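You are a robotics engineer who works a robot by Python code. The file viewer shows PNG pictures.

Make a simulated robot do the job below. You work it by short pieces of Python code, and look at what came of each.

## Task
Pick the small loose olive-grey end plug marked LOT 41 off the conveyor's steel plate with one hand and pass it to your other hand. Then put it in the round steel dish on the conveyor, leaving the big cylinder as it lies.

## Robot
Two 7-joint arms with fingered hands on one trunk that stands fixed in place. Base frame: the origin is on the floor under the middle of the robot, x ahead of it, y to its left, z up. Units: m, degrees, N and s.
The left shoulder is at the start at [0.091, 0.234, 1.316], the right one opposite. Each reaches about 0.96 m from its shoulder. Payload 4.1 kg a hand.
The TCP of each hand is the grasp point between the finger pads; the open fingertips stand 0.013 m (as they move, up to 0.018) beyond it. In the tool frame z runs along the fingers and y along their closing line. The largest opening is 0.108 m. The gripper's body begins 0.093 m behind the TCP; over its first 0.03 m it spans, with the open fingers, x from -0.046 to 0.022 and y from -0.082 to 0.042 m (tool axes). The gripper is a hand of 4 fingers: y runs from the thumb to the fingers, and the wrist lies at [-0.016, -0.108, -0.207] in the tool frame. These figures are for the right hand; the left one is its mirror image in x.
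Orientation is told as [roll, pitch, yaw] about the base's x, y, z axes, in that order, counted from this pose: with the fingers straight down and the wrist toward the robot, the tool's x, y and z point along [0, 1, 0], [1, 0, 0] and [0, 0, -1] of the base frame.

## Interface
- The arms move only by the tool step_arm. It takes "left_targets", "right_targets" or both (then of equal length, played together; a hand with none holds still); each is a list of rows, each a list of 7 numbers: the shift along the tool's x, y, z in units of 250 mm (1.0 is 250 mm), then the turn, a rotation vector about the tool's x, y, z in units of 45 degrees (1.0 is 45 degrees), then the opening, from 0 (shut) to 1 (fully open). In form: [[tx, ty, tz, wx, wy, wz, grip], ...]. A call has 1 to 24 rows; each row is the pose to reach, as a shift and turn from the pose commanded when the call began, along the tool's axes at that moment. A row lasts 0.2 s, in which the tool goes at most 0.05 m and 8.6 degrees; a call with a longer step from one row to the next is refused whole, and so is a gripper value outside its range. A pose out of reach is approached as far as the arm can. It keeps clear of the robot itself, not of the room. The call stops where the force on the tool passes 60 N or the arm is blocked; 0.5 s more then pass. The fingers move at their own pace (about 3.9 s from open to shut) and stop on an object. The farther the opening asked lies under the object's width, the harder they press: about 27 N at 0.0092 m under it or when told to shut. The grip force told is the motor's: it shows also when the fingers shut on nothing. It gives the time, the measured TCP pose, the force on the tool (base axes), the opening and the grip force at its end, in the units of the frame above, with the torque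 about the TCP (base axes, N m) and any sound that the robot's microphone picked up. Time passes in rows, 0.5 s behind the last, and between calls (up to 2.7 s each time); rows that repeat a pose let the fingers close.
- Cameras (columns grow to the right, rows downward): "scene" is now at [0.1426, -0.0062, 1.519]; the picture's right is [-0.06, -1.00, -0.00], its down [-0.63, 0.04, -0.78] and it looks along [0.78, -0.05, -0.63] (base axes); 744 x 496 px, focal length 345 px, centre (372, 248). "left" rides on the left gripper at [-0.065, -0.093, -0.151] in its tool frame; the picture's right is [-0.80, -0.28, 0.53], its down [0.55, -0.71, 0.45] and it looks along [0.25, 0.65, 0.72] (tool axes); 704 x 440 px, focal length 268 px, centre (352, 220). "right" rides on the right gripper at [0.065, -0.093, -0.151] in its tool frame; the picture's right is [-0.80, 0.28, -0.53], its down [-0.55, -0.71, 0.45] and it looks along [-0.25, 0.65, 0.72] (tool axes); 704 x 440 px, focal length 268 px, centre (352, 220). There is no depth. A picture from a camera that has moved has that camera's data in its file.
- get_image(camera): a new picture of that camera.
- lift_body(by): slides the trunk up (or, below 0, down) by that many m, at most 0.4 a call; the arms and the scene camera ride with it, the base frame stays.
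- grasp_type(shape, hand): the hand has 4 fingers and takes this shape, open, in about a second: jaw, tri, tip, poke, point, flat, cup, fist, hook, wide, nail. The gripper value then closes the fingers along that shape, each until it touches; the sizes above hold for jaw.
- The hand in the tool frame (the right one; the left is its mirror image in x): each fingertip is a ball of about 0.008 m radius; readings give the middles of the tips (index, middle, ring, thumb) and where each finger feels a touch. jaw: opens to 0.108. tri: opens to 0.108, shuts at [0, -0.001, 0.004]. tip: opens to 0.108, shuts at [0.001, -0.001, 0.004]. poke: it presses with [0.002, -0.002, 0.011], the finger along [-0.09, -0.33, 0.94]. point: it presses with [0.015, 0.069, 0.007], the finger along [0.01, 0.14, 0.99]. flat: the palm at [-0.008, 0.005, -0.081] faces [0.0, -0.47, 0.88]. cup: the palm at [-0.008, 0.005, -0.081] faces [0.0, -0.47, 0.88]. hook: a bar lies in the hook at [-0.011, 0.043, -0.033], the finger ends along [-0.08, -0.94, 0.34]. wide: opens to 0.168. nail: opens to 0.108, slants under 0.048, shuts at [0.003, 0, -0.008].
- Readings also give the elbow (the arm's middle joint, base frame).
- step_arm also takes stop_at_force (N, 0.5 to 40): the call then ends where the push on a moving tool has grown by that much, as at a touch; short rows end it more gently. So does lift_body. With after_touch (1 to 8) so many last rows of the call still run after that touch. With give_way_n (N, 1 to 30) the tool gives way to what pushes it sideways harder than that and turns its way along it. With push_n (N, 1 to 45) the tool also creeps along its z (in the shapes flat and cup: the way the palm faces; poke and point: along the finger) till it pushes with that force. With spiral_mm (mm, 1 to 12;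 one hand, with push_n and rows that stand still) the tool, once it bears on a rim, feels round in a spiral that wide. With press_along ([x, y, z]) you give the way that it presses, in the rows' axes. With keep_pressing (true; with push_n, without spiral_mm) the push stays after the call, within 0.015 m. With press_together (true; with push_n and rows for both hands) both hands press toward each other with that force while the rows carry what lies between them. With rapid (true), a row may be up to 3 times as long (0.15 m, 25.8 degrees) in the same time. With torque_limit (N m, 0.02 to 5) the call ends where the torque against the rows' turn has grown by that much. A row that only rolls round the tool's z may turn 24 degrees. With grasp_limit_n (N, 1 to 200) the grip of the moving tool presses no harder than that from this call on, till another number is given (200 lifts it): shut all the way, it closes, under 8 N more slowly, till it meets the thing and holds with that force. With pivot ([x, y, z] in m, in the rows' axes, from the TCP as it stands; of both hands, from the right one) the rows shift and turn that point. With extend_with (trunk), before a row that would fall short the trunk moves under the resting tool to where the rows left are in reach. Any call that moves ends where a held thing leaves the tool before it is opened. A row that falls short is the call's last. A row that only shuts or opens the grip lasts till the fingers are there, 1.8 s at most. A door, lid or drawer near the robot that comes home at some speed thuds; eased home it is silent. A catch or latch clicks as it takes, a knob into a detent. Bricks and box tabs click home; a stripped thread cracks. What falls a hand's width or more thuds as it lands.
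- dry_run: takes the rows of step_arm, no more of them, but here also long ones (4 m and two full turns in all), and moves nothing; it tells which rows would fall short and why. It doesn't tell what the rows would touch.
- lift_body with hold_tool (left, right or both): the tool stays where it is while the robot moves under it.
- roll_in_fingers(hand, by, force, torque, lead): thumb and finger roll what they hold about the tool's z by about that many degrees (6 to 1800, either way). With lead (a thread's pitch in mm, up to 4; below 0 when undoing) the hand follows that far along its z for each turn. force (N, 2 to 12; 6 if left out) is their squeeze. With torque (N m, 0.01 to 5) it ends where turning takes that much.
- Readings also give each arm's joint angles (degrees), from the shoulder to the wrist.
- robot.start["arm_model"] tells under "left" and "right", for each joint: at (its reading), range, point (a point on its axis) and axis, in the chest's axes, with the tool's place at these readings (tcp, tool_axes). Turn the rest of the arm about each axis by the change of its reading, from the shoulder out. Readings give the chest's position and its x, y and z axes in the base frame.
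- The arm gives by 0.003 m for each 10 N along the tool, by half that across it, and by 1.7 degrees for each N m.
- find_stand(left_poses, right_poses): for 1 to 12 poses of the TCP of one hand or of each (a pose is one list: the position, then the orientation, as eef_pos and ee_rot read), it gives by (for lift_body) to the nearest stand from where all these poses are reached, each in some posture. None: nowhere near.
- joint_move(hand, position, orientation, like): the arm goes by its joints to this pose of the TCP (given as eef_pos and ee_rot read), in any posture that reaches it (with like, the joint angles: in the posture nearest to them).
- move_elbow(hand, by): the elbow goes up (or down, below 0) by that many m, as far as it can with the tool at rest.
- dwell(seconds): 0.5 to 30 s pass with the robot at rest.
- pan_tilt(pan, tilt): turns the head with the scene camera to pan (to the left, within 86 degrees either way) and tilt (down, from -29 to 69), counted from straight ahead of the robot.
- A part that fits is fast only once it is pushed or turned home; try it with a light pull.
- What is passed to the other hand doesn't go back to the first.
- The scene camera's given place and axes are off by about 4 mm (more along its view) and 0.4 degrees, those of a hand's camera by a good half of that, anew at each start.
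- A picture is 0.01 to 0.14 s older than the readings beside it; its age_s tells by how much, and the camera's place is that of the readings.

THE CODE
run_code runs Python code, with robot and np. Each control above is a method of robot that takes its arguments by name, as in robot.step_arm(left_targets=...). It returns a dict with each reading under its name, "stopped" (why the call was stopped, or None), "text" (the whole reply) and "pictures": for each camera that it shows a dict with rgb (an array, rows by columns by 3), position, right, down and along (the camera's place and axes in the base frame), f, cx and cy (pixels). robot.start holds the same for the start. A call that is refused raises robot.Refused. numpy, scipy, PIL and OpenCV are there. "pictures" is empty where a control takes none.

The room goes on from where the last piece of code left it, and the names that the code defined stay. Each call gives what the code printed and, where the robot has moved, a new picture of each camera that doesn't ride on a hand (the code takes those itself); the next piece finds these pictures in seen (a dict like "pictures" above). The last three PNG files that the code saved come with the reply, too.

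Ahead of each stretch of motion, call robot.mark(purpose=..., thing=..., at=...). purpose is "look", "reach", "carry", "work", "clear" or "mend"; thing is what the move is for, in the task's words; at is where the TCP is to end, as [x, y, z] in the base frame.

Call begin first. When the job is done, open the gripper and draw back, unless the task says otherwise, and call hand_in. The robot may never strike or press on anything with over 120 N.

Request:
begin()

```text
The code runs in /workdir/runs/start0.
time: 0.0
left_eef_pos: [0.5885, 0.1566, 1.234]
left_ee_rot: [0.0, 0.0, 0.0]
left_ft_force: [-0.1, 0.5, -0.6]
left_wrist_torque: [0.0, 0.03, 0.01]
left_opening: 0.1079
left_finger_force: 0.0
left_shape: jaw
left_fingertips: [[-0.0087, 0.0611, 0.0045], [0.0098, 0.0614, 0.0044], [0.0281, 0.0613, -0.0004], [0.0068, -0.0602, 0.0024]]
left_joint angles: [80.8, 64.3, -58.7, 132.4, 66.5, -91.8, 83.9]
left_elbow: [0.371, 0.4912, 1.3679]
right_eef_pos: [0.605, -0.2986, 1.1518]
right_ee_rot: [0.0, 0.0, 0.0]
right_ft_force: [-0.1, -0.7, -0.6]
right_wrist_torque: [0.03, 0.0, -0.01]
right_opening: 0.1079
right_finger_force: 0.0
right_shape: jaw
right_fingertips: [[0.0083, 0.0612, 0.004], [-0.0102, 0.0622, 0.0042], [-0.0271, 0.0626, 0.0001], [-0.007, -0.0607, 0.0024]]
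right_joint angles: [46.2, 69.2, -33.7, 129.7, 55.7, -87.6, 61.7]
right_elbow: [0.2837, -0.5617, 1.2435]
trunk travel left (down, up): [-0.805, 0.135]
chest position: [0.0043, -0.001, 1.2971]
chest axes: [[1.0, 0.0, -0.0039], [0.0, 1.0, 0.0005], [0.0039, -0.0005, 1.0]]
head pan, tilt: [-3.6, 38.7]
at 0 s; pictures: scene
```

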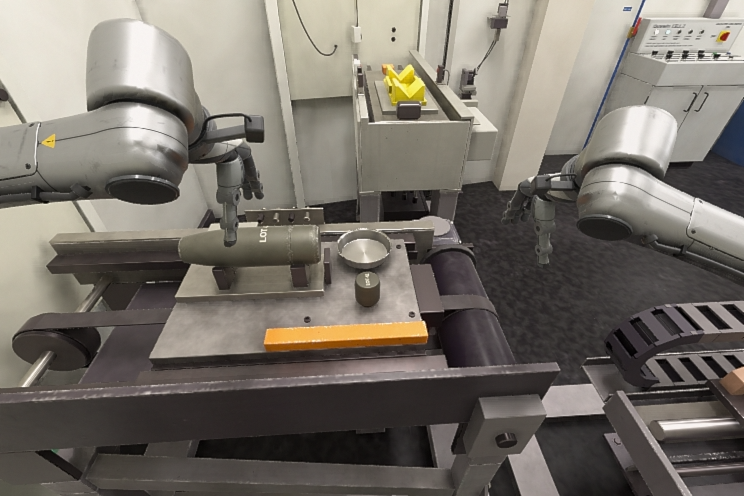

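```python
from PIL import Image
import cv2, json
def save(p,name,box=None,s=1):
    im=Image.fromarray(p['rgb'])
    if box: im=im.crop(box)
    if s!=1: im=im.resize((int(im.width*s),int(im.height*s)),Image.LANCZOS)
    im.save(name)
print(robot.start.keys())
p0=robot.start['pictures']['scene']
print({k:v for k,v in p0.items() if k!='rgb'})
save(p0,'s0.png',(290,200,450,360),6)
L0=robot.get_image(camera='left'); R0=robot.get_image(camera='right')
print(L0.keys())
pl0=L0['pictures']['left']; pr0=R0['pictures']['right']
save(pl0,'l0.png',s=1.5); save(pr0,'r0.png',s=1.5)
print({k:v for k,v in pl0.items() if k!='rgb'})
print({k:v for k,v in pr0.items() if k!='rgb'})
print(robot.start['arm_model'])
```

```text
dict_keys(['stopped', 'text', 'time', 'left_eef_pos', 'left_ee_rot', 'left_ft_force', 'left_wrist_torque', 'left_opening', 'left_finger_force', 'left_shape', 'left_fingertips', 'left_joint angles', 'left_elbow', 'right_eef_pos', 'right_ee_rot', 'right_ft_force', 'right_wrist_torque', 'right_opening', 'right_finger_force', 'right_shape', 'right_fingertips', 'right_joint angles', 'right_elbow', 'trunk travel left (down, up)', 'chest position', 'chest axes', 'head pan, tilt', 'pictures', 'arm_model'])
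{'position': array([ 0.1426, -0.0062,  1.519 ]), 'right': array([-6.25e-02, -9.98e-01, -2.00e-04]), 'down': array([-0.6276,  0.0395, -0.7775]), 'along': array([ 0.776 , -0.0484, -0.6289]), 'f': 345.0, 'cx': 372.0, 'cy': 248.0, 'age_s': 0.041}
dict_keys(['stopped', 'text', 'taken', 'pictures'])
{'position': array([0.4933, 0.0918, 1.3829]), 'right': array([-0.2836, -0.7977, -0.5321]), 'down': array([-0.7053,  0.5495, -0.448 ]), 'along': array([ 0.6497,  0.2482, -0.7185]), 'f': 267.7, 'cx': 352.0, 'cy': 220.0, 'age_s': 0.019}
{'position': array([ 0.5122, -0.2351,  1.3039]), 'right': array([ 0.2841, -0.7979,  0.5317]), 'down': array([-0.7047, -0.5497, -0.4485]), 'along': array([ 0.6502, -0.2474, -0.7184]), 'f': 267.7, 'cx': 352.0, 'cy': 220.0, 'age_s': 0.033}
{'left': {'at': [80.84, 64.32, -58.67, 132.37, 66.51, -91.81, 83.95], 'range': [[-66.0, 170.0], [-23.0, 147.0], [-147.0, 147.0], [2.0, 144.0], [-164.0, 164.0], [-115.0, 115.0], [-172.0, 172.0]], 'point': [[0.0649, 0.1663, 0.0005], [0.0863, 0.2345, 0.018], [0.1634, 0.3186, 0.0313], [0.3654, 0.4935, 0.0694], [0.4027, 0.3911, 0.0863], [0.4688, 0.1749, 0.1458], [0.5022, 0.1749, 0.1021]], 'axis': [[0.0012, -0.9555, -0.2951], [0.1554, -0.2913, 0.9439], [-0.6712, -0.7322, -0.1155], [0.2441, -0.0713, -0.9671], [-0.0648, 0.9939, -0.0896], [-0.7901, -0.106, -0.6038], [-0.6072, 0.0002, 0.7946]], 'slides': [False, False, False, False, False, False, False], 'tcp': [0.5784, 0.1587, -0.0604], 'tool_axes': [[-0.0003, 1.0, -0.0005], [1.0, 0.0003, 0.0067], [0.0067, -0.0005, -1.0]]}, 'right': {'at': [46.2, 69.21, -33.66, 129.65, 55.68, -87.61, 61.68], 'range': [[-66.0, 170.0], [-23.0, 147.0], [-147.0, 147.0], [2.0, 144.0], [-164.0, 164.0], [-115.0, 115.0], [-172.0, 172.0]], 'point': [[0.0649, -0.165, 0.0006], [0.0806, -0.2366, 0.0071], [0.1317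, -0.3376, -0.0126], [0.279, -0.5601, -0.0527], [0.3502, -0.4802, -0.0263], [0.486, -0.3136, 0.0656], [0.5194, -0.3136, 0.0219]], 'axis': [[-0.0012, -0.9552, 0.296], [-0.6894, -0.2136, -0.6922], [0.4449, -0.8789, -0.1718], [-0.0937, -0.2365, 0.9671], [0.4018, 0.8798, 0.2541], [0.6995, -0.4739, 0.5349], [0.6073, -0.0004, -0.7945]], 'slides': [False, False, False, False, False, False, False], 'tcp': [0.5956, -0.2975, -0.1406], 'tool_axes': [[-0.0001, 1.0, -0.0006], [1.0, 0.0001, 0.0068], [0.0068, -0.0006, -1.0]]}}
at 0 s; pictures: s0.png, l0.png, r0.png
```

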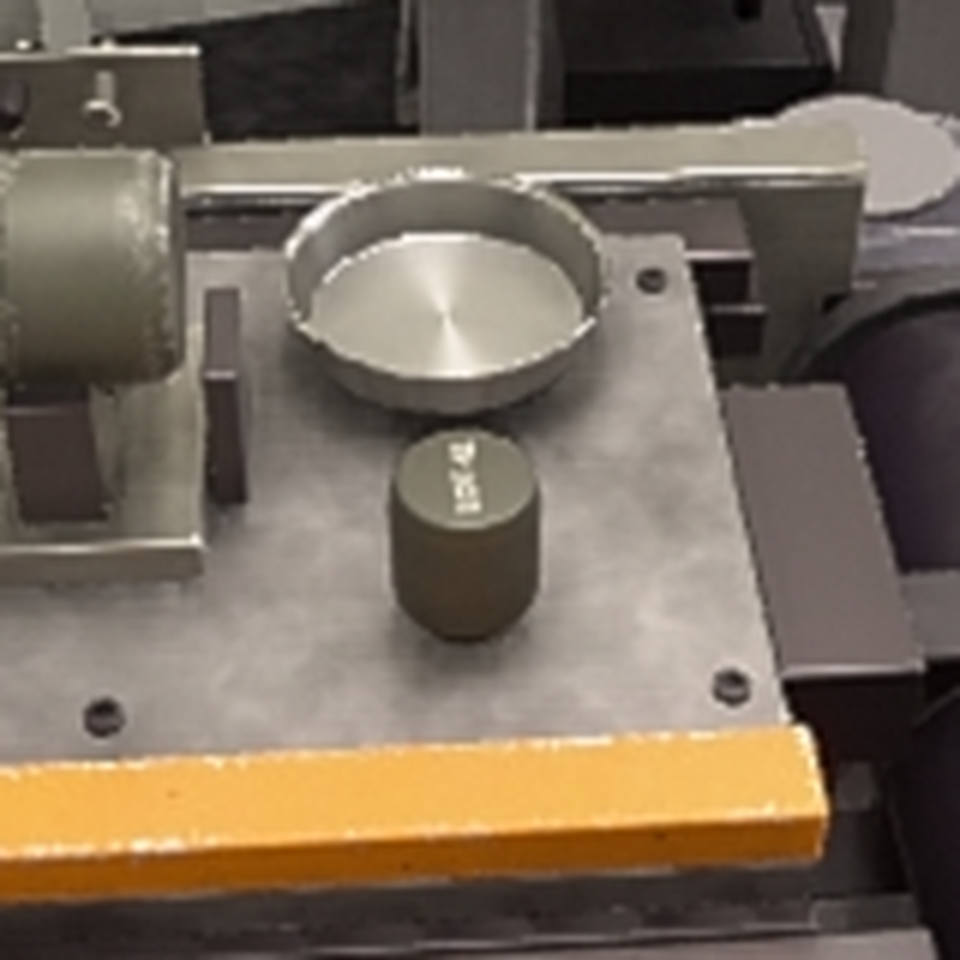

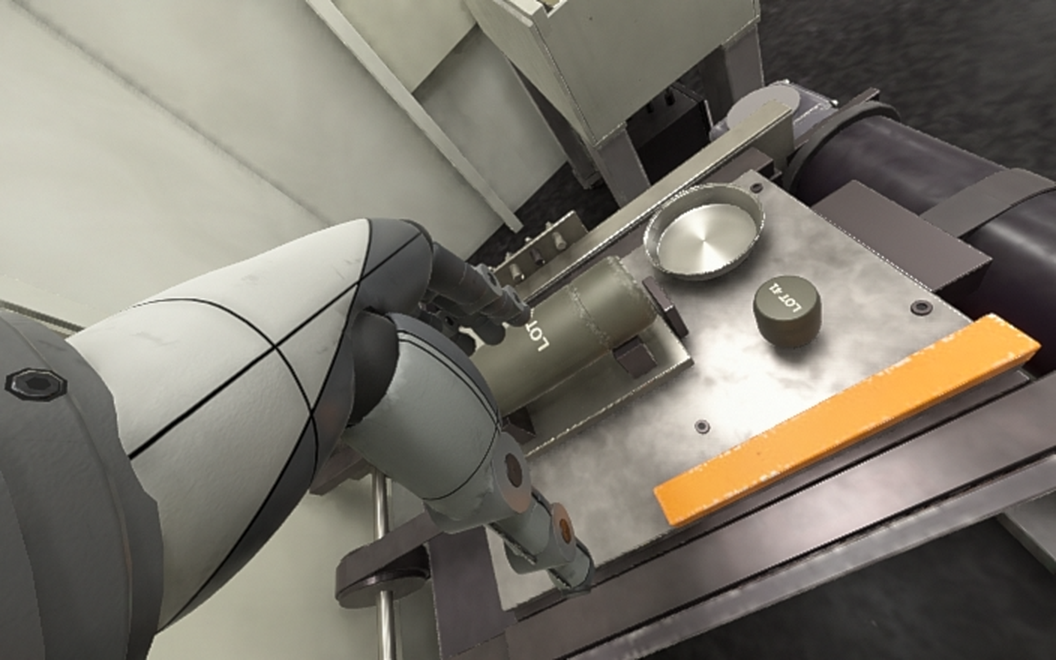

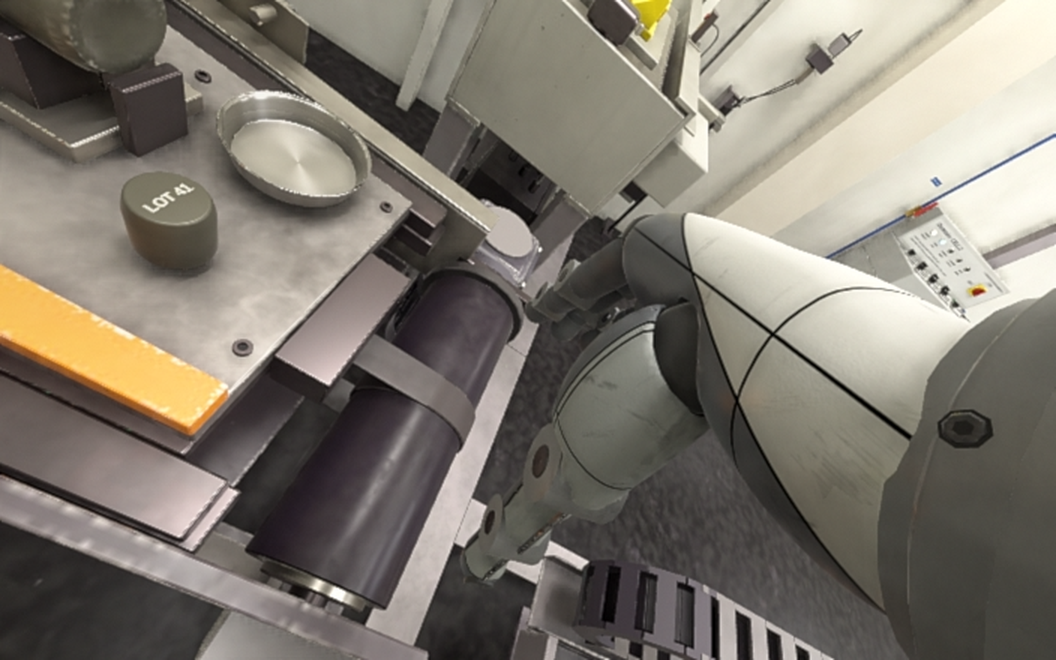

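```python
save(pl0,'l0.png',(410,100,650,300),5)
save(pr0,'r0.png',(60,30,300,250),5)
save(p0,'s0.png',(345,260,395,315),18)
```

```text
at 0 s; pictures: l0.png, r0.png, s0.png
```

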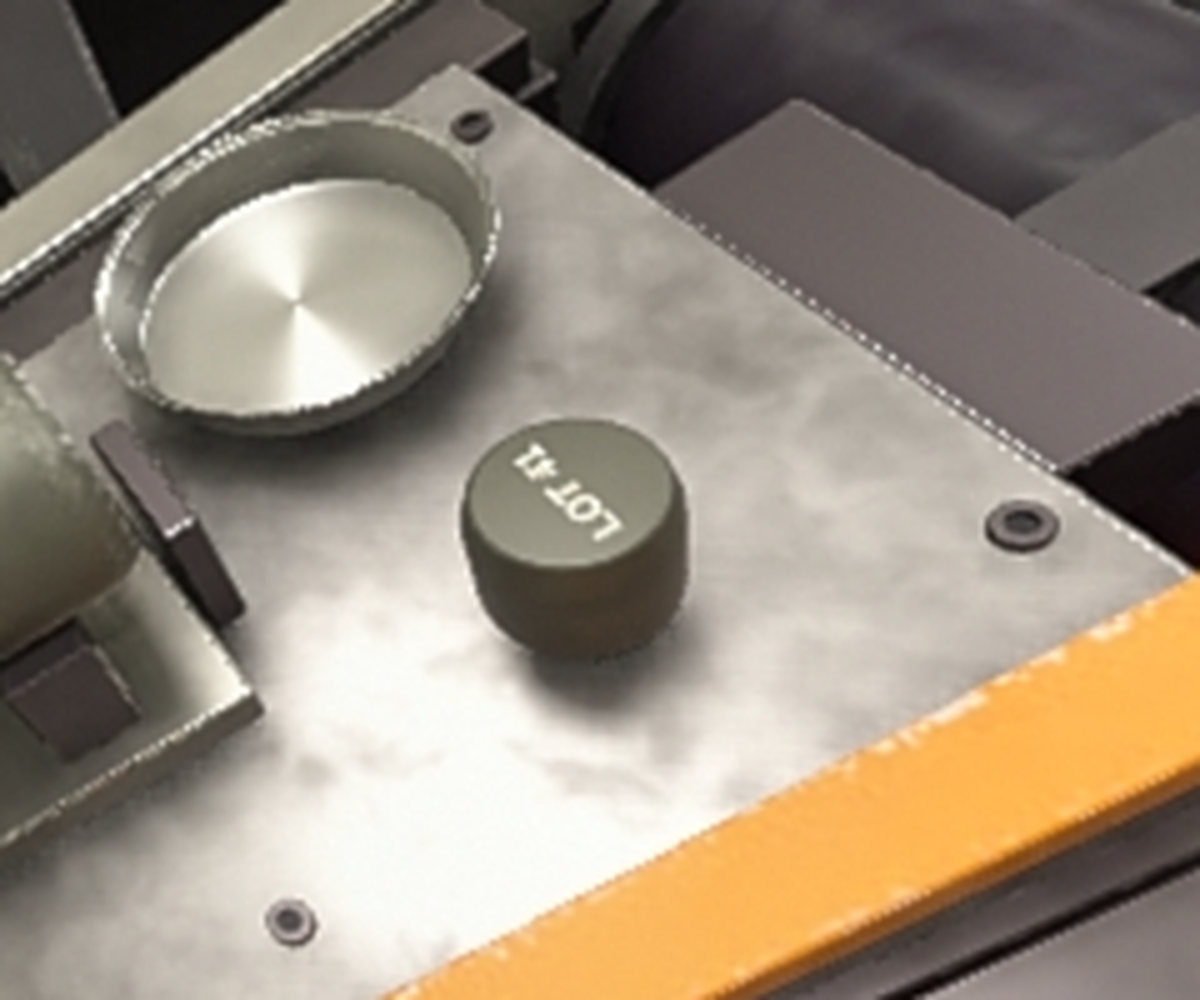

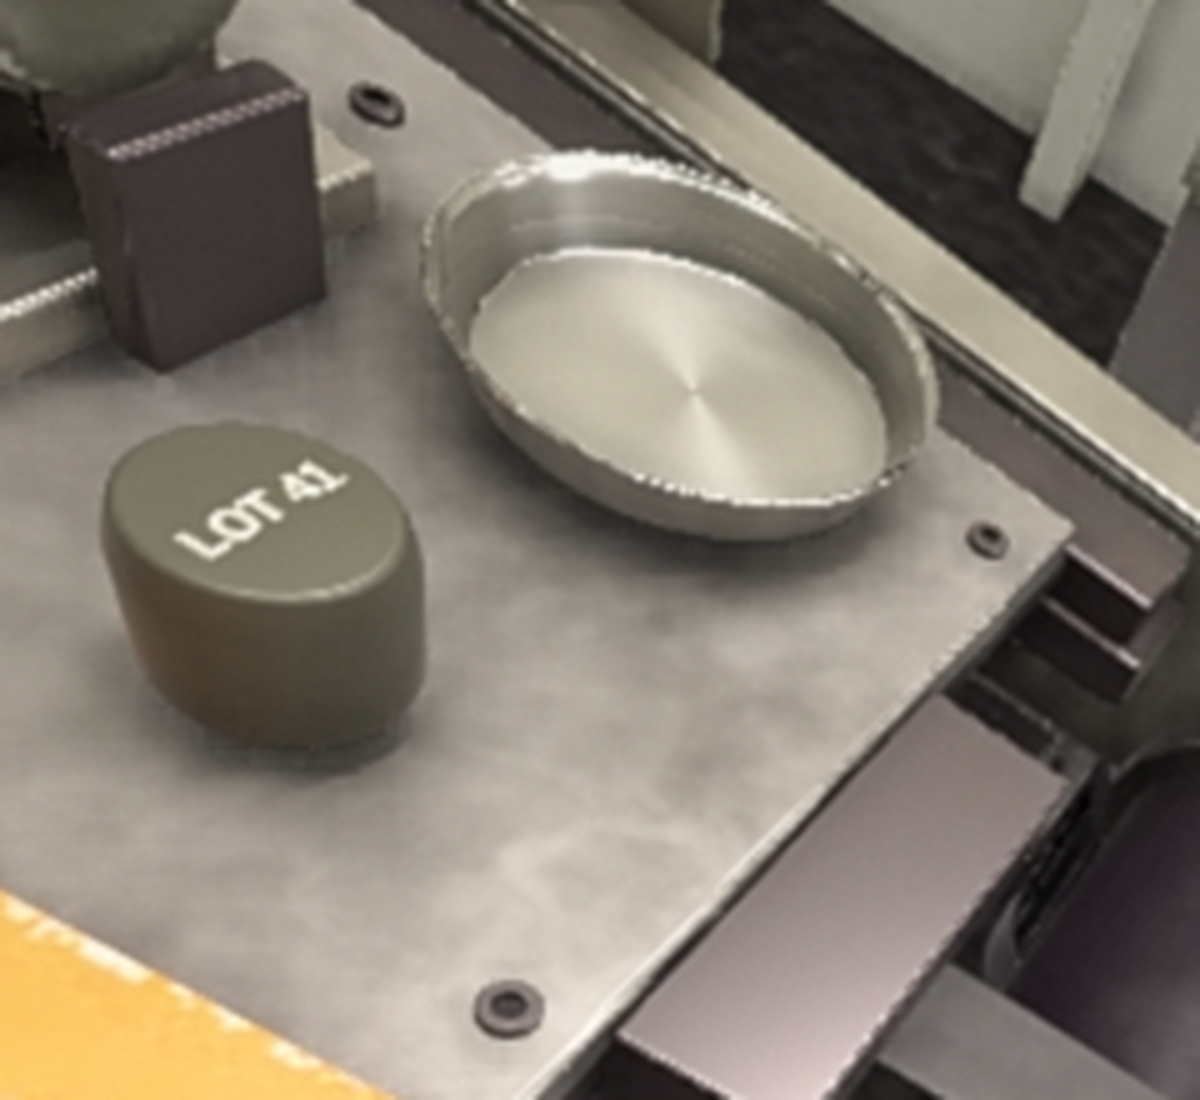

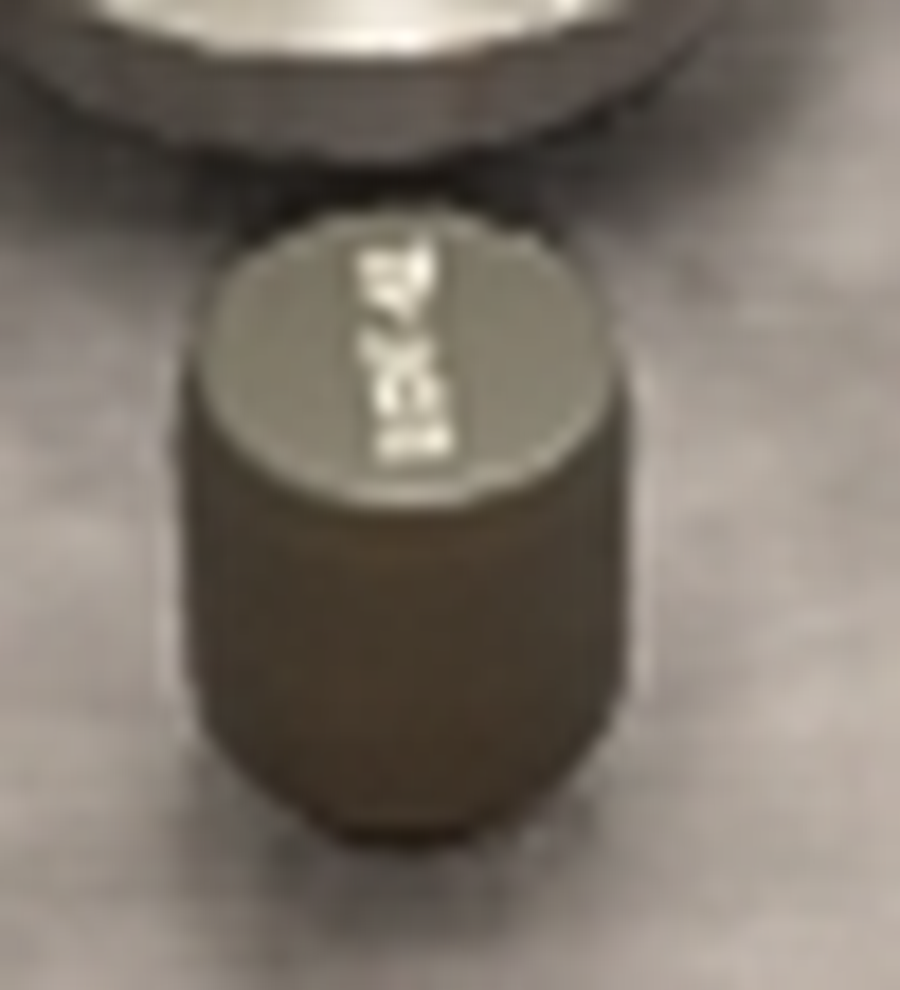

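```python
def ray(p,u,v):
    d=p['along']+p['right']*(u-p['cx'])/p['f']+p['down']*(v-p['cy'])/p['f']
    return np.array(p['position']),d/np.linalg.norm(d)
def tri(obs):
    A=np.zeros((3,3));b=np.zeros(3)
    rs=[ray(*o) for o in obs]
    for o,d in rs:
        M=np.eye(3)-np.outer(d,d);A+=M;b+=M@o
    X=np.linalg.solve(A,b)
    return X,[round(float(np.linalg.norm(np.cross(X-o,d))),4) for o,d in rs]
def proj(p,X):
    d=np.asarray(X)-p['position']
    z=d@p['along']
    return np.stack([p['cx']+p['f']*(d@p['right'])/z,p['cy']+p['f']*(d@p['down'])/z],-1)
def onz(p,u,v,z):
    o,d=ray(p,u,v);return o+d*(z-o[2])/d[2]
Lc=lambda x,y:(pl0,410+x/5,100+y/5)
Rc=lambda x,y:(pr0,60+x/5,30+y/5)
Sc=lambda x,y:(p0,290+x/6,200+y/6)
np.set_printoptions(precision=4,suppress=True)
pts={'dishc':[Lc(297,303),Rc(695,390),Sc(445,312)],
'bolt near right':[Lc(1022,522),Rc(508,1005),Sc(731,686)],
'bolt far right':[Lc(473,123),Rc(988,538),Sc(652,279)],
'plate corner':[Lc(455,65),Rc(1075,525),Sc(681,236)],
'plugtop':[Lc(570,493),Rc(260,511),Sc(466,478)],
'bolt mid':[Lc(290,920),Sc(104,716)],
'stop near top':[Lc(192,520),Rc(108,155),Sc(238,374)],
'stop far top':[Lc(125,422),Rc(303,92),Sc(238,289)],
'orange r far':[(pl0,992/1.5,314/1.5),(pr0,228/1.5,387/1.5),Sc(808,728)],
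'orange r near':[(pl0,1040/1.5,345/1.5),(pr0,190/1.5,428/1.5),Sc(828,815)],
}
for k,o in pts.items(): print(k,*tri(o), tri(o[:2])[0])
```

```text
dishc [ 0.8719 -0.0312  0.915 ] [0.0035, 0.0037, 0.001] [ 0.8715 -0.0318  0.9157]
bolt near right [ 0.6579 -0.13    0.9042] [0.0023, 0.0044, 0.0027] [ 0.6576 -0.1298  0.9087]
bolt far right [ 0.9042 -0.1304  0.9062] [0.0017, 0.0037, 0.0023] [ 0.9033 -0.1306  0.9087]
plate corner [ 0.9437 -0.1491  0.9005] [0.0027, 0.0047, 0.002] [ 0.943  -0.1489  0.9026]
plugtop [ 0.7059 -0.0316  0.9725] [0.0025, 0.0038, 0.0014] [ 0.7057 -0.0318  0.9742]
bolt mid [0.6557 0.1077 0.9034] [0.0006, 0.0006] [0.6557 0.1077 0.9034]
stop near top [0.7685 0.0575 0.9744] [0.0023, 0.0033, 0.0017] [0.7688 0.0582 0.9749]
stop far top [0.8226 0.0567 0.9745] [0.0035, 0.0047, 0.0019] [0.8217 0.0555 0.9764]
orange r far [ 0.617  -0.1495  0.926 ] [0.0021, 0.0035, 0.0015] [ 0.617  -0.149   0.9283]
orange r near [ 0.58   -0.1501  0.9247] [0.002, 0.0034, 0.0015] [ 0.5802 -0.1496  0.9274]
at 0 s; pictures: none, as the robot has not moved
```

```python
from scipy.optimize import least_squares
from scipy.spatial.transform import Rotation as Rot
def adj(p,x):
    q=dict(p);Rc_=np.stack([p['right'],p['down'],p['along']],1)
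    R2=Rc_@Rot.from_rotvec(x[3:6]).as_matrix()
    q['position']=p['position']+Rc_@x[:3];q['right'],q['down'],q['along']=R2.T
    return q
cams=[pl0,pr0,p0]
def ci(p): return [i for i,c in enumerate(cams) if c is p][0]
names=list(pts)
X0=np.concatenate([np.zeros(18)]+[tri(pts[k])[0] for k in names])
sig=np.array(([0.0015]*3+[np.radians(0.17)]*3)*2+[0.0025,0.0025,0.004]+[np.radians(0.28)]*3)
def res(x):
    cs=[adj(c,x[6*i:6*i+6]) for i,c in enumerate(cams)]
    r=list(x[:18]/sig)
    for j,k in enumerate(names):
        X=x[18+3*j:21+3*j]
        for p,u,v in pts[k]:
            r+=list((proj(cs[ci(p)],X)-[u,v])/0.5)
    return np.array(r)
sol=least_squares(res,X0)
camx=sol.x[:18].reshape(3,6)
print(camx/sig.reshape(3,6), np.sqrt((sol.fun[18:]**2).mean()))
for j,k in enumerate(names): print(k,sol.x[18+3*j:21+3*j])
cl,cr,cs=[adj(c,camx[i]) for i,c in enumerate(cams)]
def circ(c,r,n=72):
    a=np.linspace(0,2*np.pi,n);return np.stack([c[0]+r*np.cos(a),c[1]+r*np.sin(a),c[2]+0*a],1)
def overlay(p,curves,box,s,name=None):
    im=np.array(Image.fromarray(p['rgb']).crop(box).resize(((box[2]-box[0])*s,(box[3]-box[1])*s),Image.LANCZOS))
    for C in curves:
        uv=(proj(p,C)-box[:2])*s
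        cv2.polylines(im,[np.round(uv).astype(np.int32)],False,(255,0,0),1,cv2.LINE_AA)
    if name: Image.fromarray(im).save(name)
    return im
T=sol.x[18+3*4:21+3*4]
cv=[circ(T,0.026),circ(T-[0,0,.003],0.028),circ(T-[0,0,0.05],0.028),circ([T[0],T[1],0.903],0.02)]
a=overlay(cl,cv,(490,170,560,245),8);b=overlay(cr,cv,(70,105,160,190),7);c=overlay(cs,cv,(345,260,395,315),11)
H=max(a.shape[0],b.shape[0],c.shape[0])
Image.fromarray(np.hstack([np.pad(i,((0,H-i.shape[0]),(0,0),(0,0))) for i in (a,b,c)])).save('o.png')
```

```text
[[-0.5912 -0.7177 -0.0238  0.7144 -0.7639 -0.0273]
 [-0.4266  1.0709 -0.0847 -0.5343 -0.492  -0.9038]
 [-0.2881 -0.266   0.5554  0.2932  0.1408 -0.4306]] 0.530324423442781
dishc [ 0.8731 -0.0312  0.9142]
bolt near right [ 0.6581 -0.1301  0.906 ]
bolt far right [ 0.9051 -0.1305  0.9063]
plate corner [ 0.9451 -0.1489  0.9002]
plugtop [ 0.7064 -0.0317  0.9727]
bolt mid [0.6593 0.1079 0.902 ]
stop near top [0.769  0.0581 0.9741]
stop far top [0.8234 0.0566 0.9744]
orange r far [ 0.6173 -0.1495  0.9269]
orange r near [ 0.5803 -0.1501  0.926 ]
at 0 s; pictures: o.png
```

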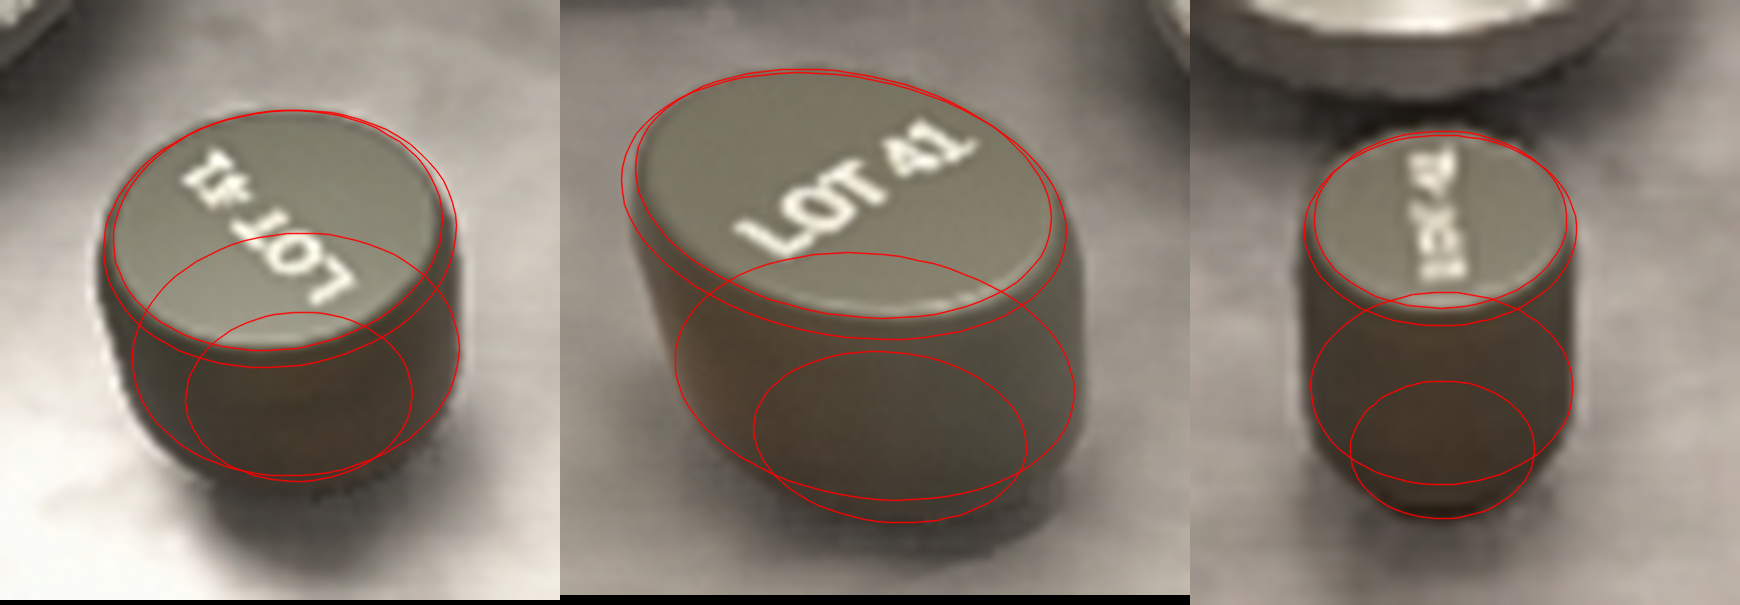

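```python
def gam(p,g=0.5):
    q=dict(p);q['rgb']=(255*(p['rgb']/255.)**g).astype(np.uint8);return q
def hs(ims,name=None):
    H=max(i.shape[0] for i in ims)
    o=np.hstack([np.pad(i,((0,H-i.shape[0]),(0,0),(0,0))) for i in ims])
    if name: Image.fromarray(o).save(name)
    return o
def three(cv):
    return hs([overlay(gam(cl),cv,(490,170,560,245),8),overlay(gam(cr),cv,(70,105,160,190),7),overlay(gam(cs),cv,(345,260,395,315),11)])
T=np.array([0.7066,-0.0315,0.9727])
cv=[circ(T,0.026),circ(T-[0,0,.012],0.030),circ(T-[0,0,0.047],0.030),circ([T[0],T[1],0.902],0.019)]
Image.fromarray(np.vstack([three([]),three(cv)])).save('o.png')
D=np.array([0.8731,-0.0312,0.9142])
cv=[circ(D,0.059),circ(D+[0,0,0.027],0.072),circ([D[0],D[1],0.902],0.06)]
hs([overlay(cl,cv,(415,110,525,200),6),overlay(cr,cv,(135,50,260,150),5),overlay(cs,cv,(330,220,400,280),8)],'d.png');
```

```text
at 0 s; pictures: o.png, d.png
```

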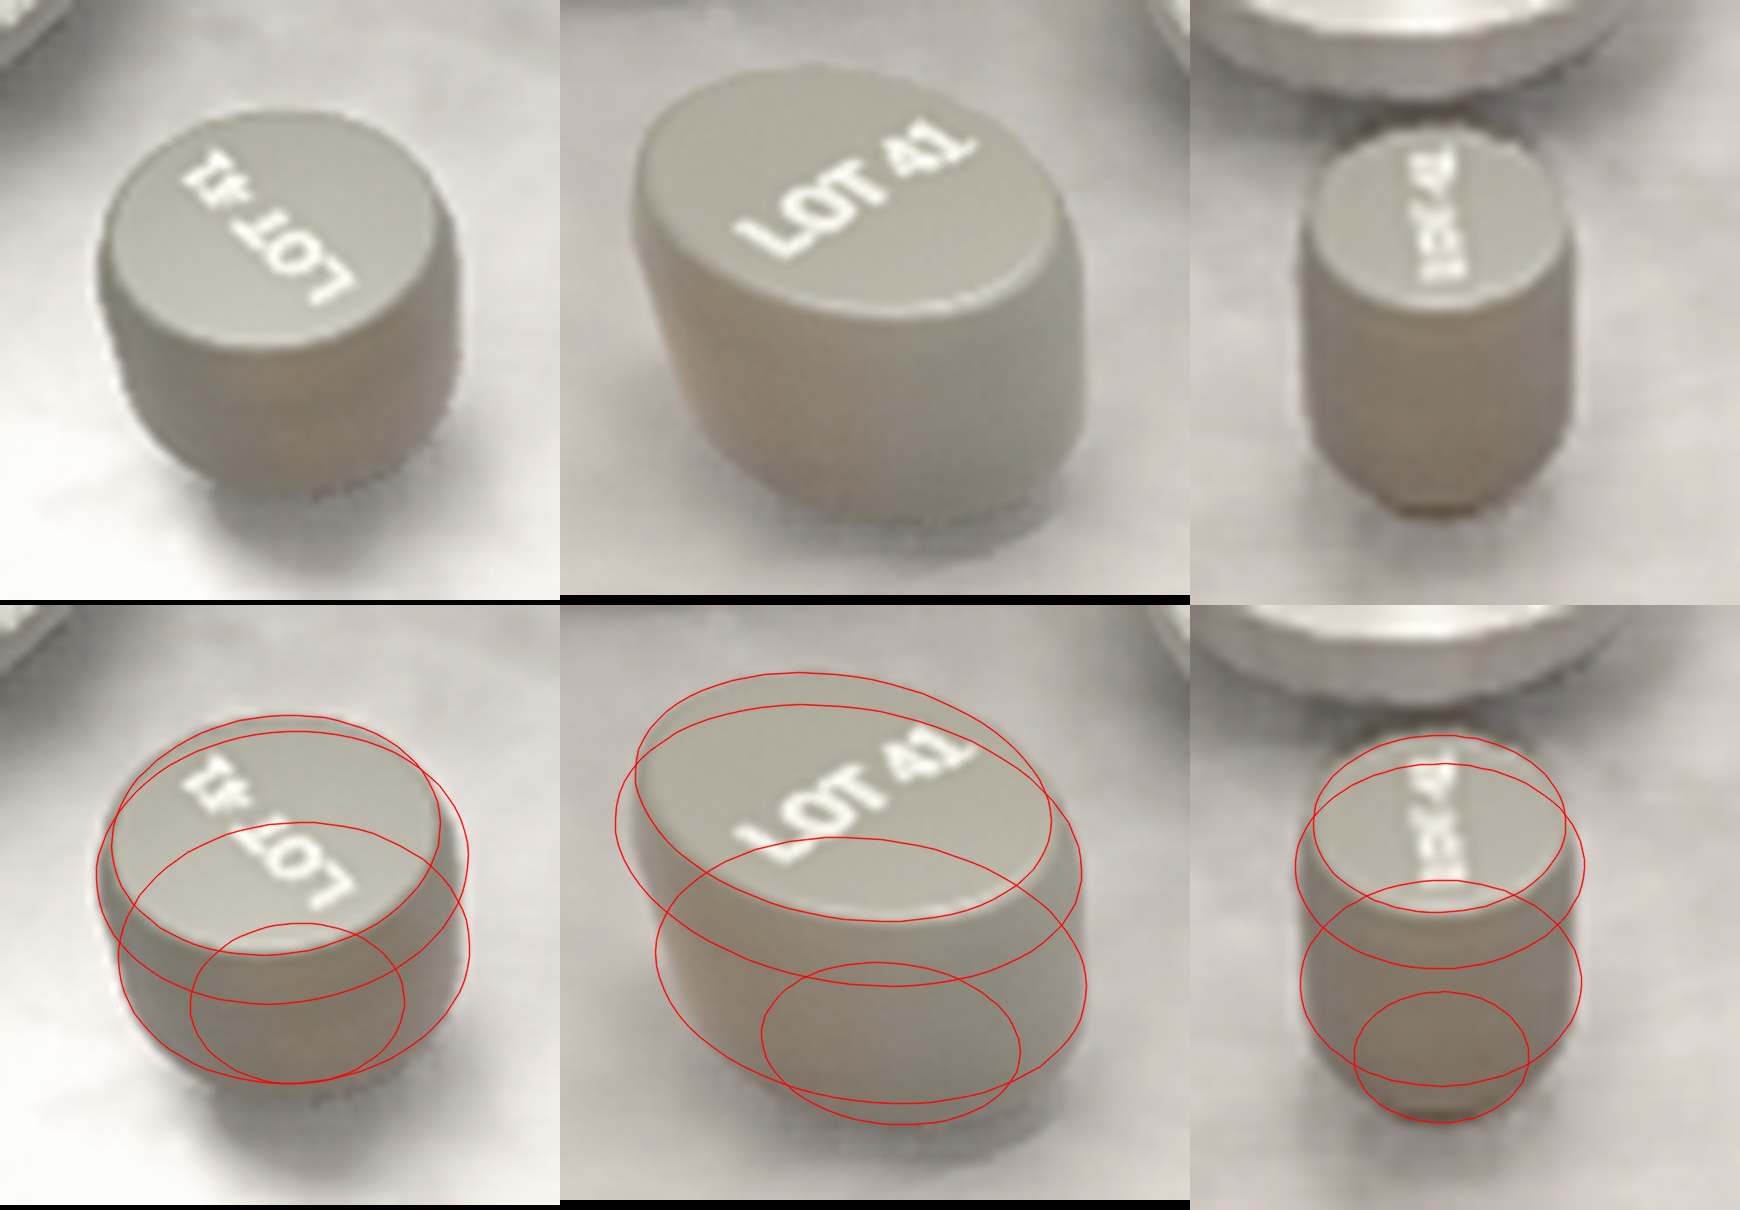

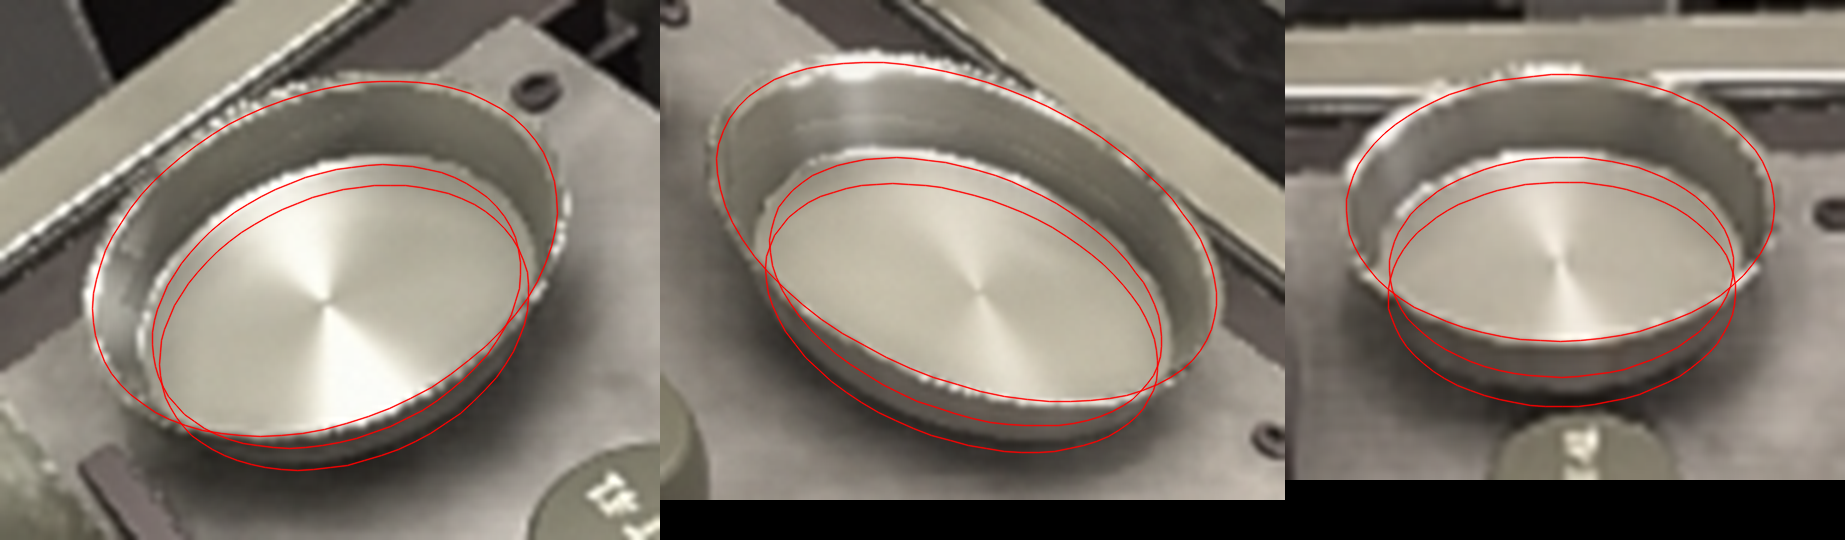

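```python
a=overlay(gam(cs,0.8),[],(170,95,290,255),7);b=overlay(gam(cs,0.7),[],(485,140,615,280),8)
hs([a,b],'h.png')
save(gam(pl0,0.7),'l0.png',(150,120,430,420),4)
save(gam(pr0,0.7),'r0.png',(280,120,560,420),4)
```

```text
at 0 s; pictures: h.png, l0.png, r0.png
```

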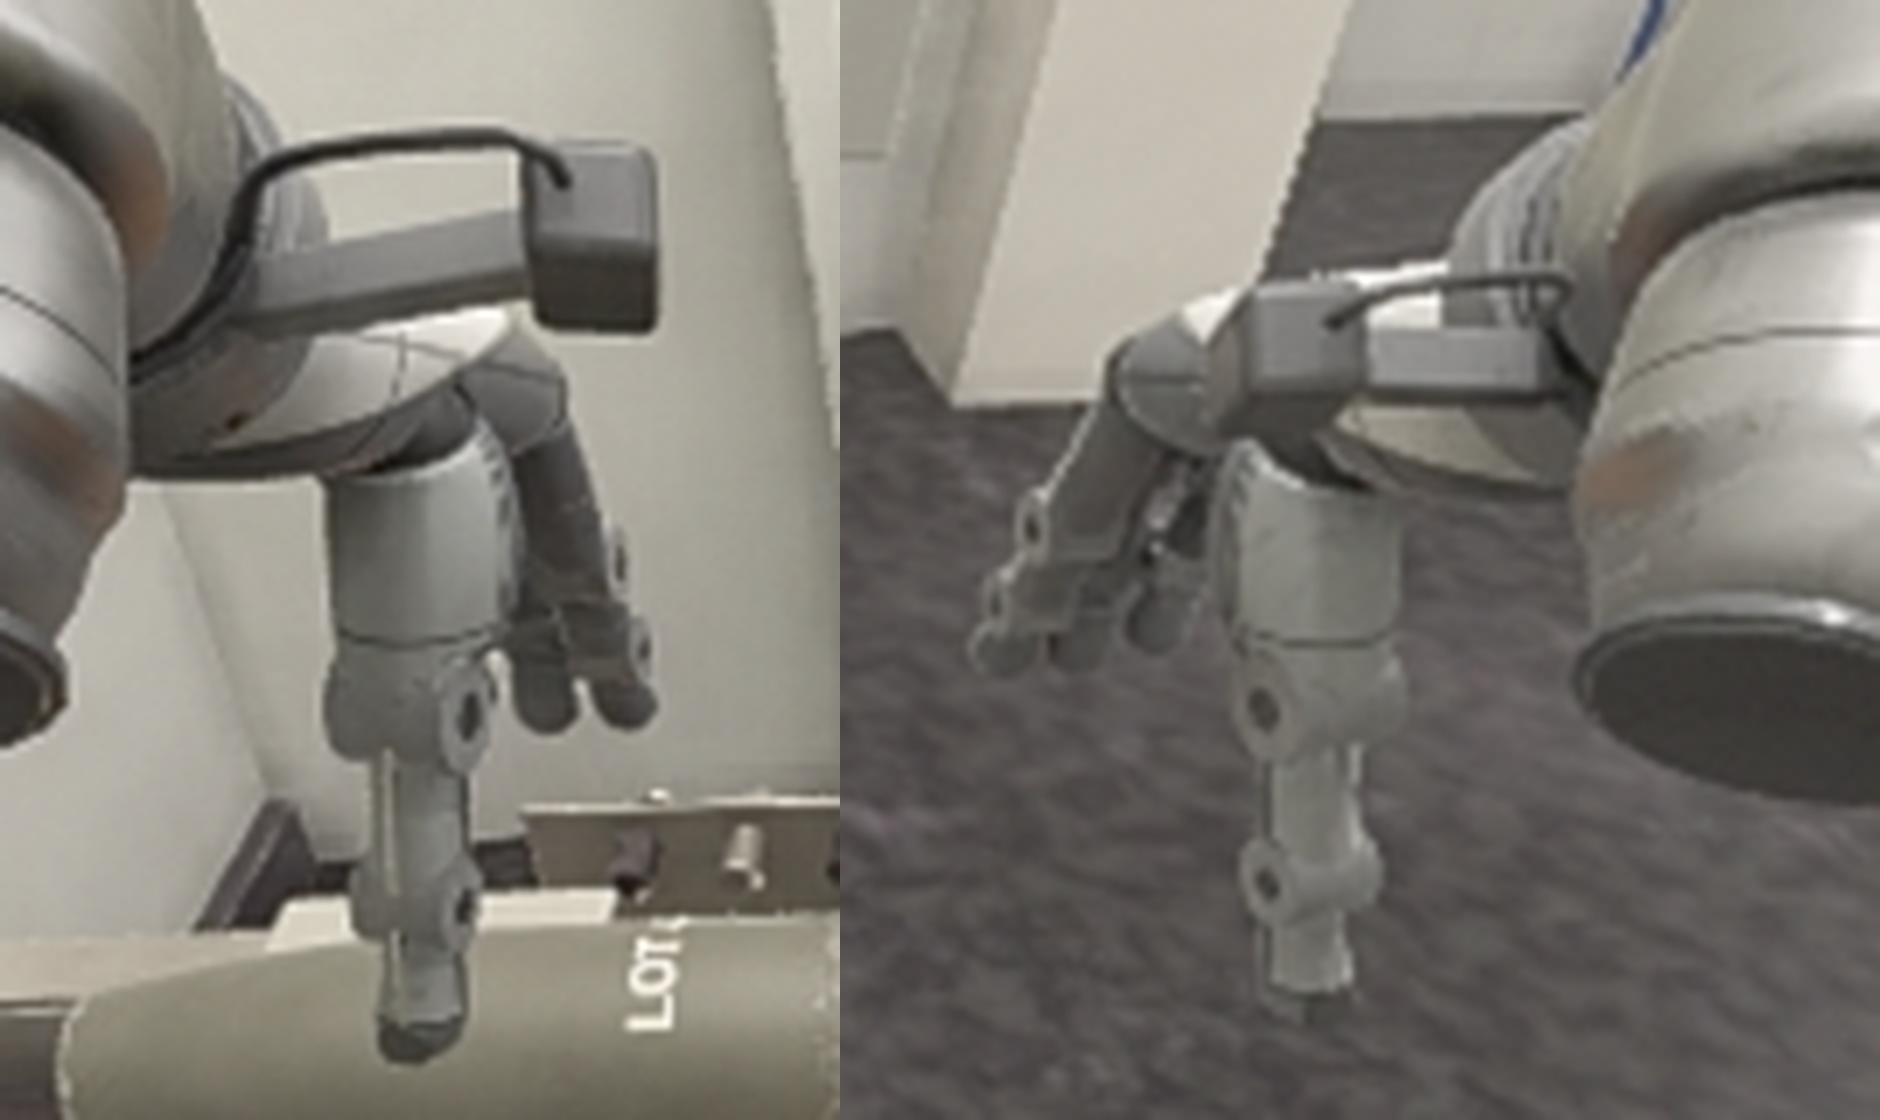

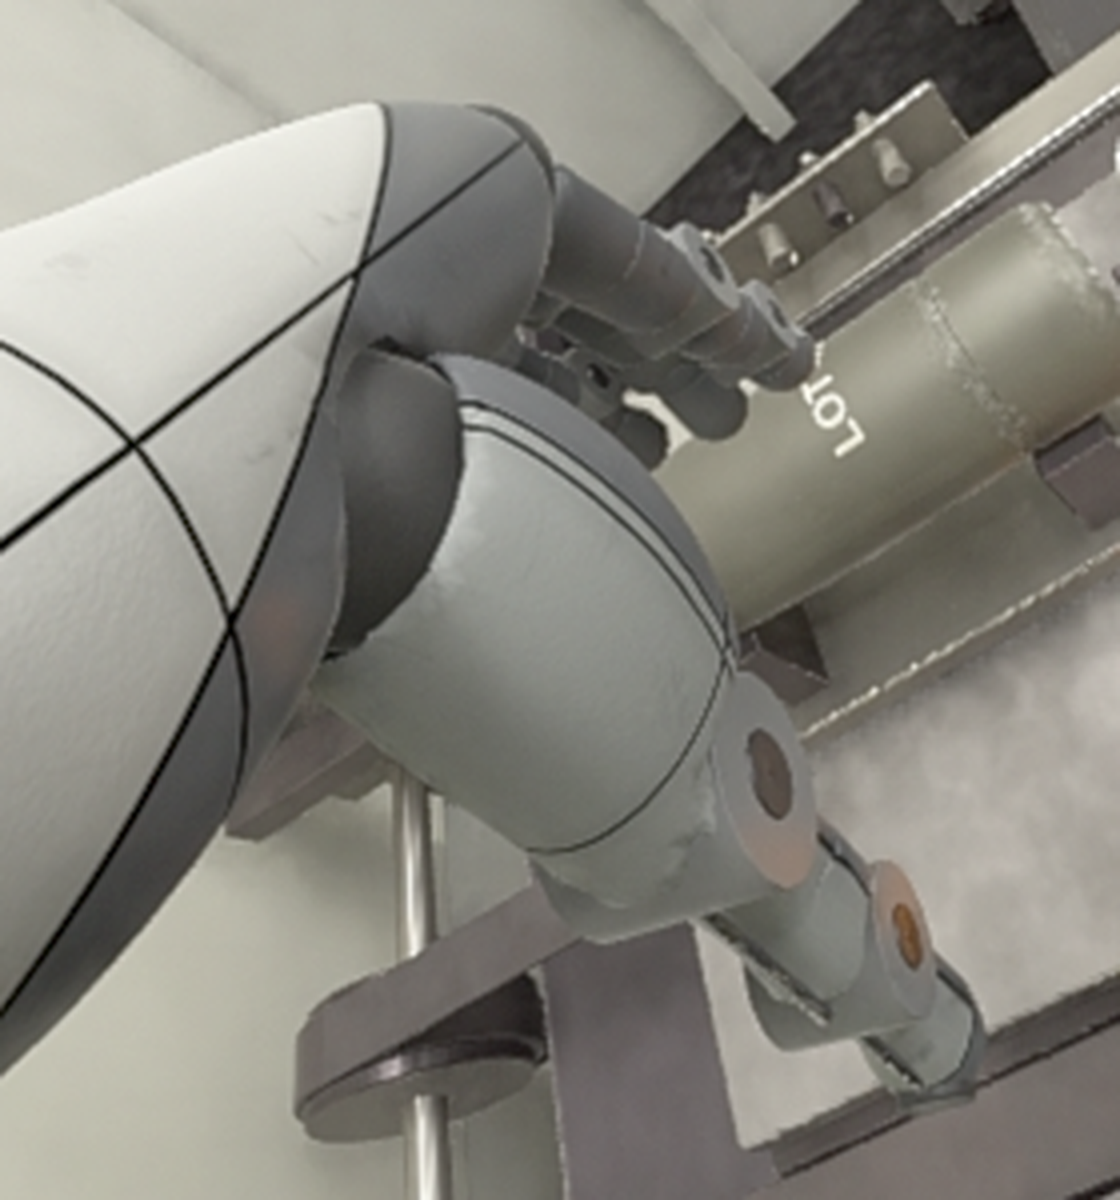

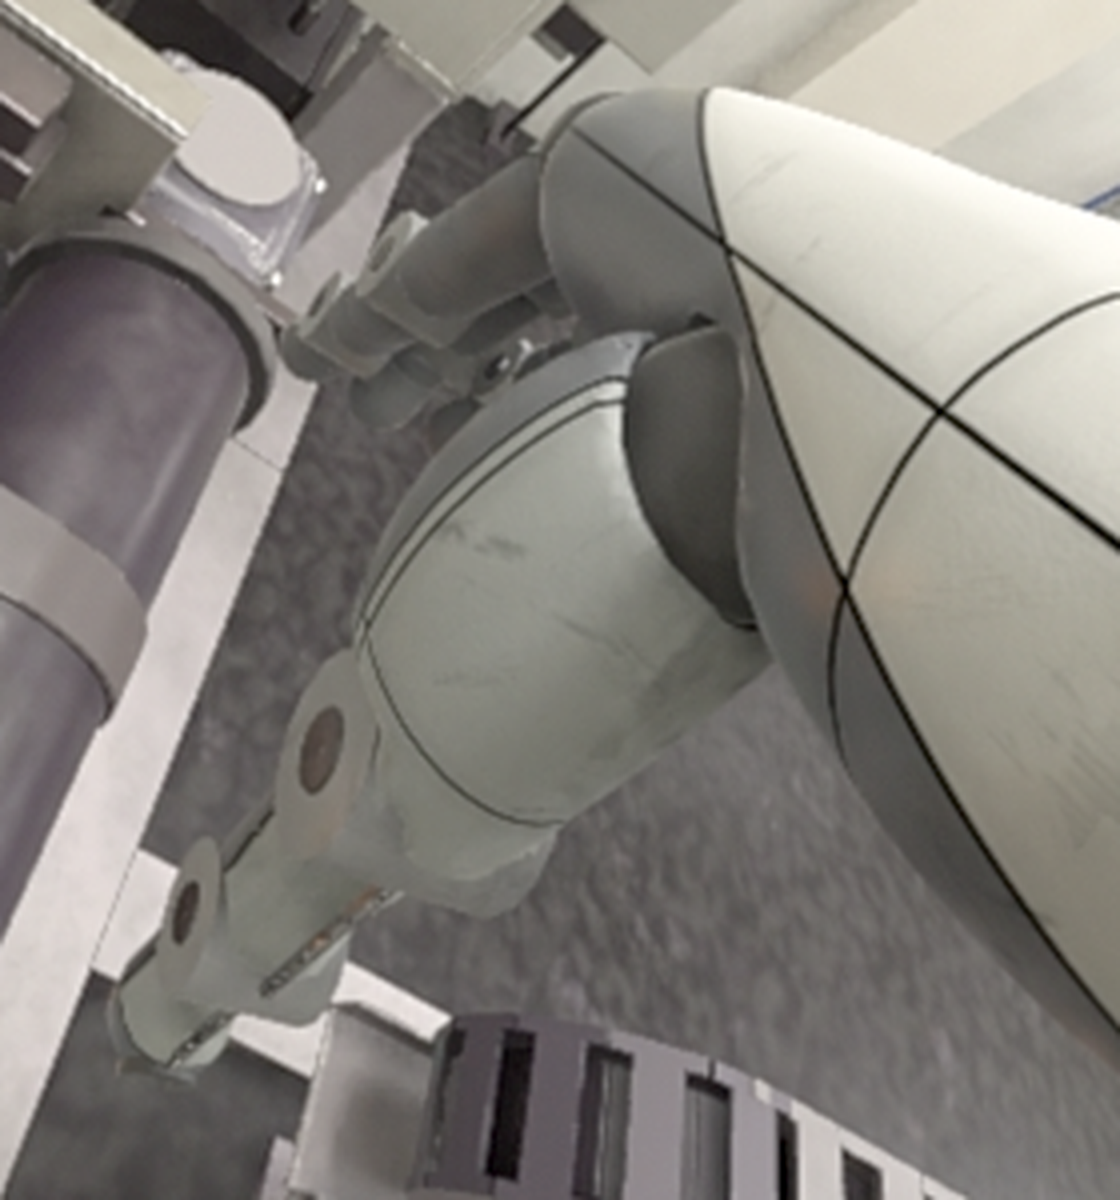

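```python
B0=np.array([[0,1,0],[1,0,0],[0,0,-1.]]).T
def Rof(rpy): return Rot.from_euler('xyz',rpy,degrees=True).as_matrix()@B0
def rpyof(R): return Rot.from_matrix(R@B0.T).as_euler('xyz',degrees=True)
st=robot.start
def totool(p,pos,R,mirror=False):
    q=dict(p);M=np.diag([-1,1,1.]) if mirror else np.eye(3)
    q['position']=M@R.T@(p['position']-pos)
    for k in('right','down','along'): q[k]=M@R.T@p[k]
    return q
PL=np.array(st['left_eef_pos']);PR=np.array(st['right_eef_pos'])
sL=totool(cs,PL,B0,True);hL=totool(cl,PL,B0,True);sR=totool(cs,PR,B0);hR=totool(cr,PR,B0)
f1=lambda x,y:(sL,170+x/7,95+y/7);f2=lambda x,y:(sR,485+(x-840)/8,140+y/8)
f3=lambda x,y:(hL,150+x/4,120+y/4);f4=lambda x,y:(hR,280+x/4,120+y/4)
J={'thumb mcp side':[f1(468,714),f2(1262,712),f3(768,773),f4(322,750)],
'thumb ip side':[f1(463,905),f2(1266,882),f3(906,935),f4(186,912)],
'index pip side':[f1(618,560),f2(1032,522),f3(708,262),f4(385,250)],
'index dip side':[f1(642,650),f2(997,602),f3(772,313),f4(322,300)],
'index tip':[f1(625,700),f2(1003,648),f3(785,362),f4(312,350)],
'middle tip':[f1(548,703),f2(1078,642),f3(715,408),f4(385,395)],
'thumb tip':[f1(420,1025),f2(1305,985),f3(935,1065),f4(160,1035)],
'knuckle line end':[f1(558,370),f2(1118,376),f3(522,143),f4(575,130)],
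'cross1':[f1(402,342),f3(135,445),f4(942,411)],
'cross2':[f1(455,362),f3(357,272),f4(727,245)],
'thumb seam':[f1(503,622),f2(1228,625),f3(725,650),f4(362,630)],
}
for k,o in J.items(): print(k,*tri(o))
print(hL['position'],hR['position'])
save(p0,'s0.png',(120,180,580,440),3.5)
```

```text
thumb mcp side [ 0.0133 -0.048  -0.0575] [0.0006, 0.0008, 0.0009, 0.0009]
thumb ip side [ 0.0064 -0.058  -0.0227] [0.0011, 0.0013, 0.001, 0.0009]
index pip side [ 0.02    0.0429 -0.0427] [0.0011, 0.0017, 0.001, 0.0004]
index dip side [ 0.0176  0.0532 -0.0153] [0.0013, 0.0014, 0.0009, 0.0009]
index tip [ 0.011   0.0553 -0.0008] [0.0008, 0.0013, 0.0012, 0.0007]
middle tip [-0.0077  0.0574  0.0001] [0.0013, 0.0017, 0.0015, 0.0011]
thumb tip [-0.0043 -0.0676 -0.0028] [0.0017, 0.0018, 0.0014, 0.0012]
knuckle line end [ 0.0233  0.0191 -0.093 ] [0.0011, 0.001, 0.0018, 0.0005]
cross1 [ 0.0188 -0.046  -0.1265] [0.0002, 0.0008, 0.001]
cross2 [ 0.0144 -0.0102 -0.1079] [0.0003, 0.0011, 0.001]
thumb seam [ 0.0223 -0.0438 -0.0743] [0.0011, 0.0014, 0.001, 0.0007]
[ 0.0647 -0.0942 -0.1499] [ 0.0632 -0.0942 -0.1511]
at 0 s; pictures: s0.png
```

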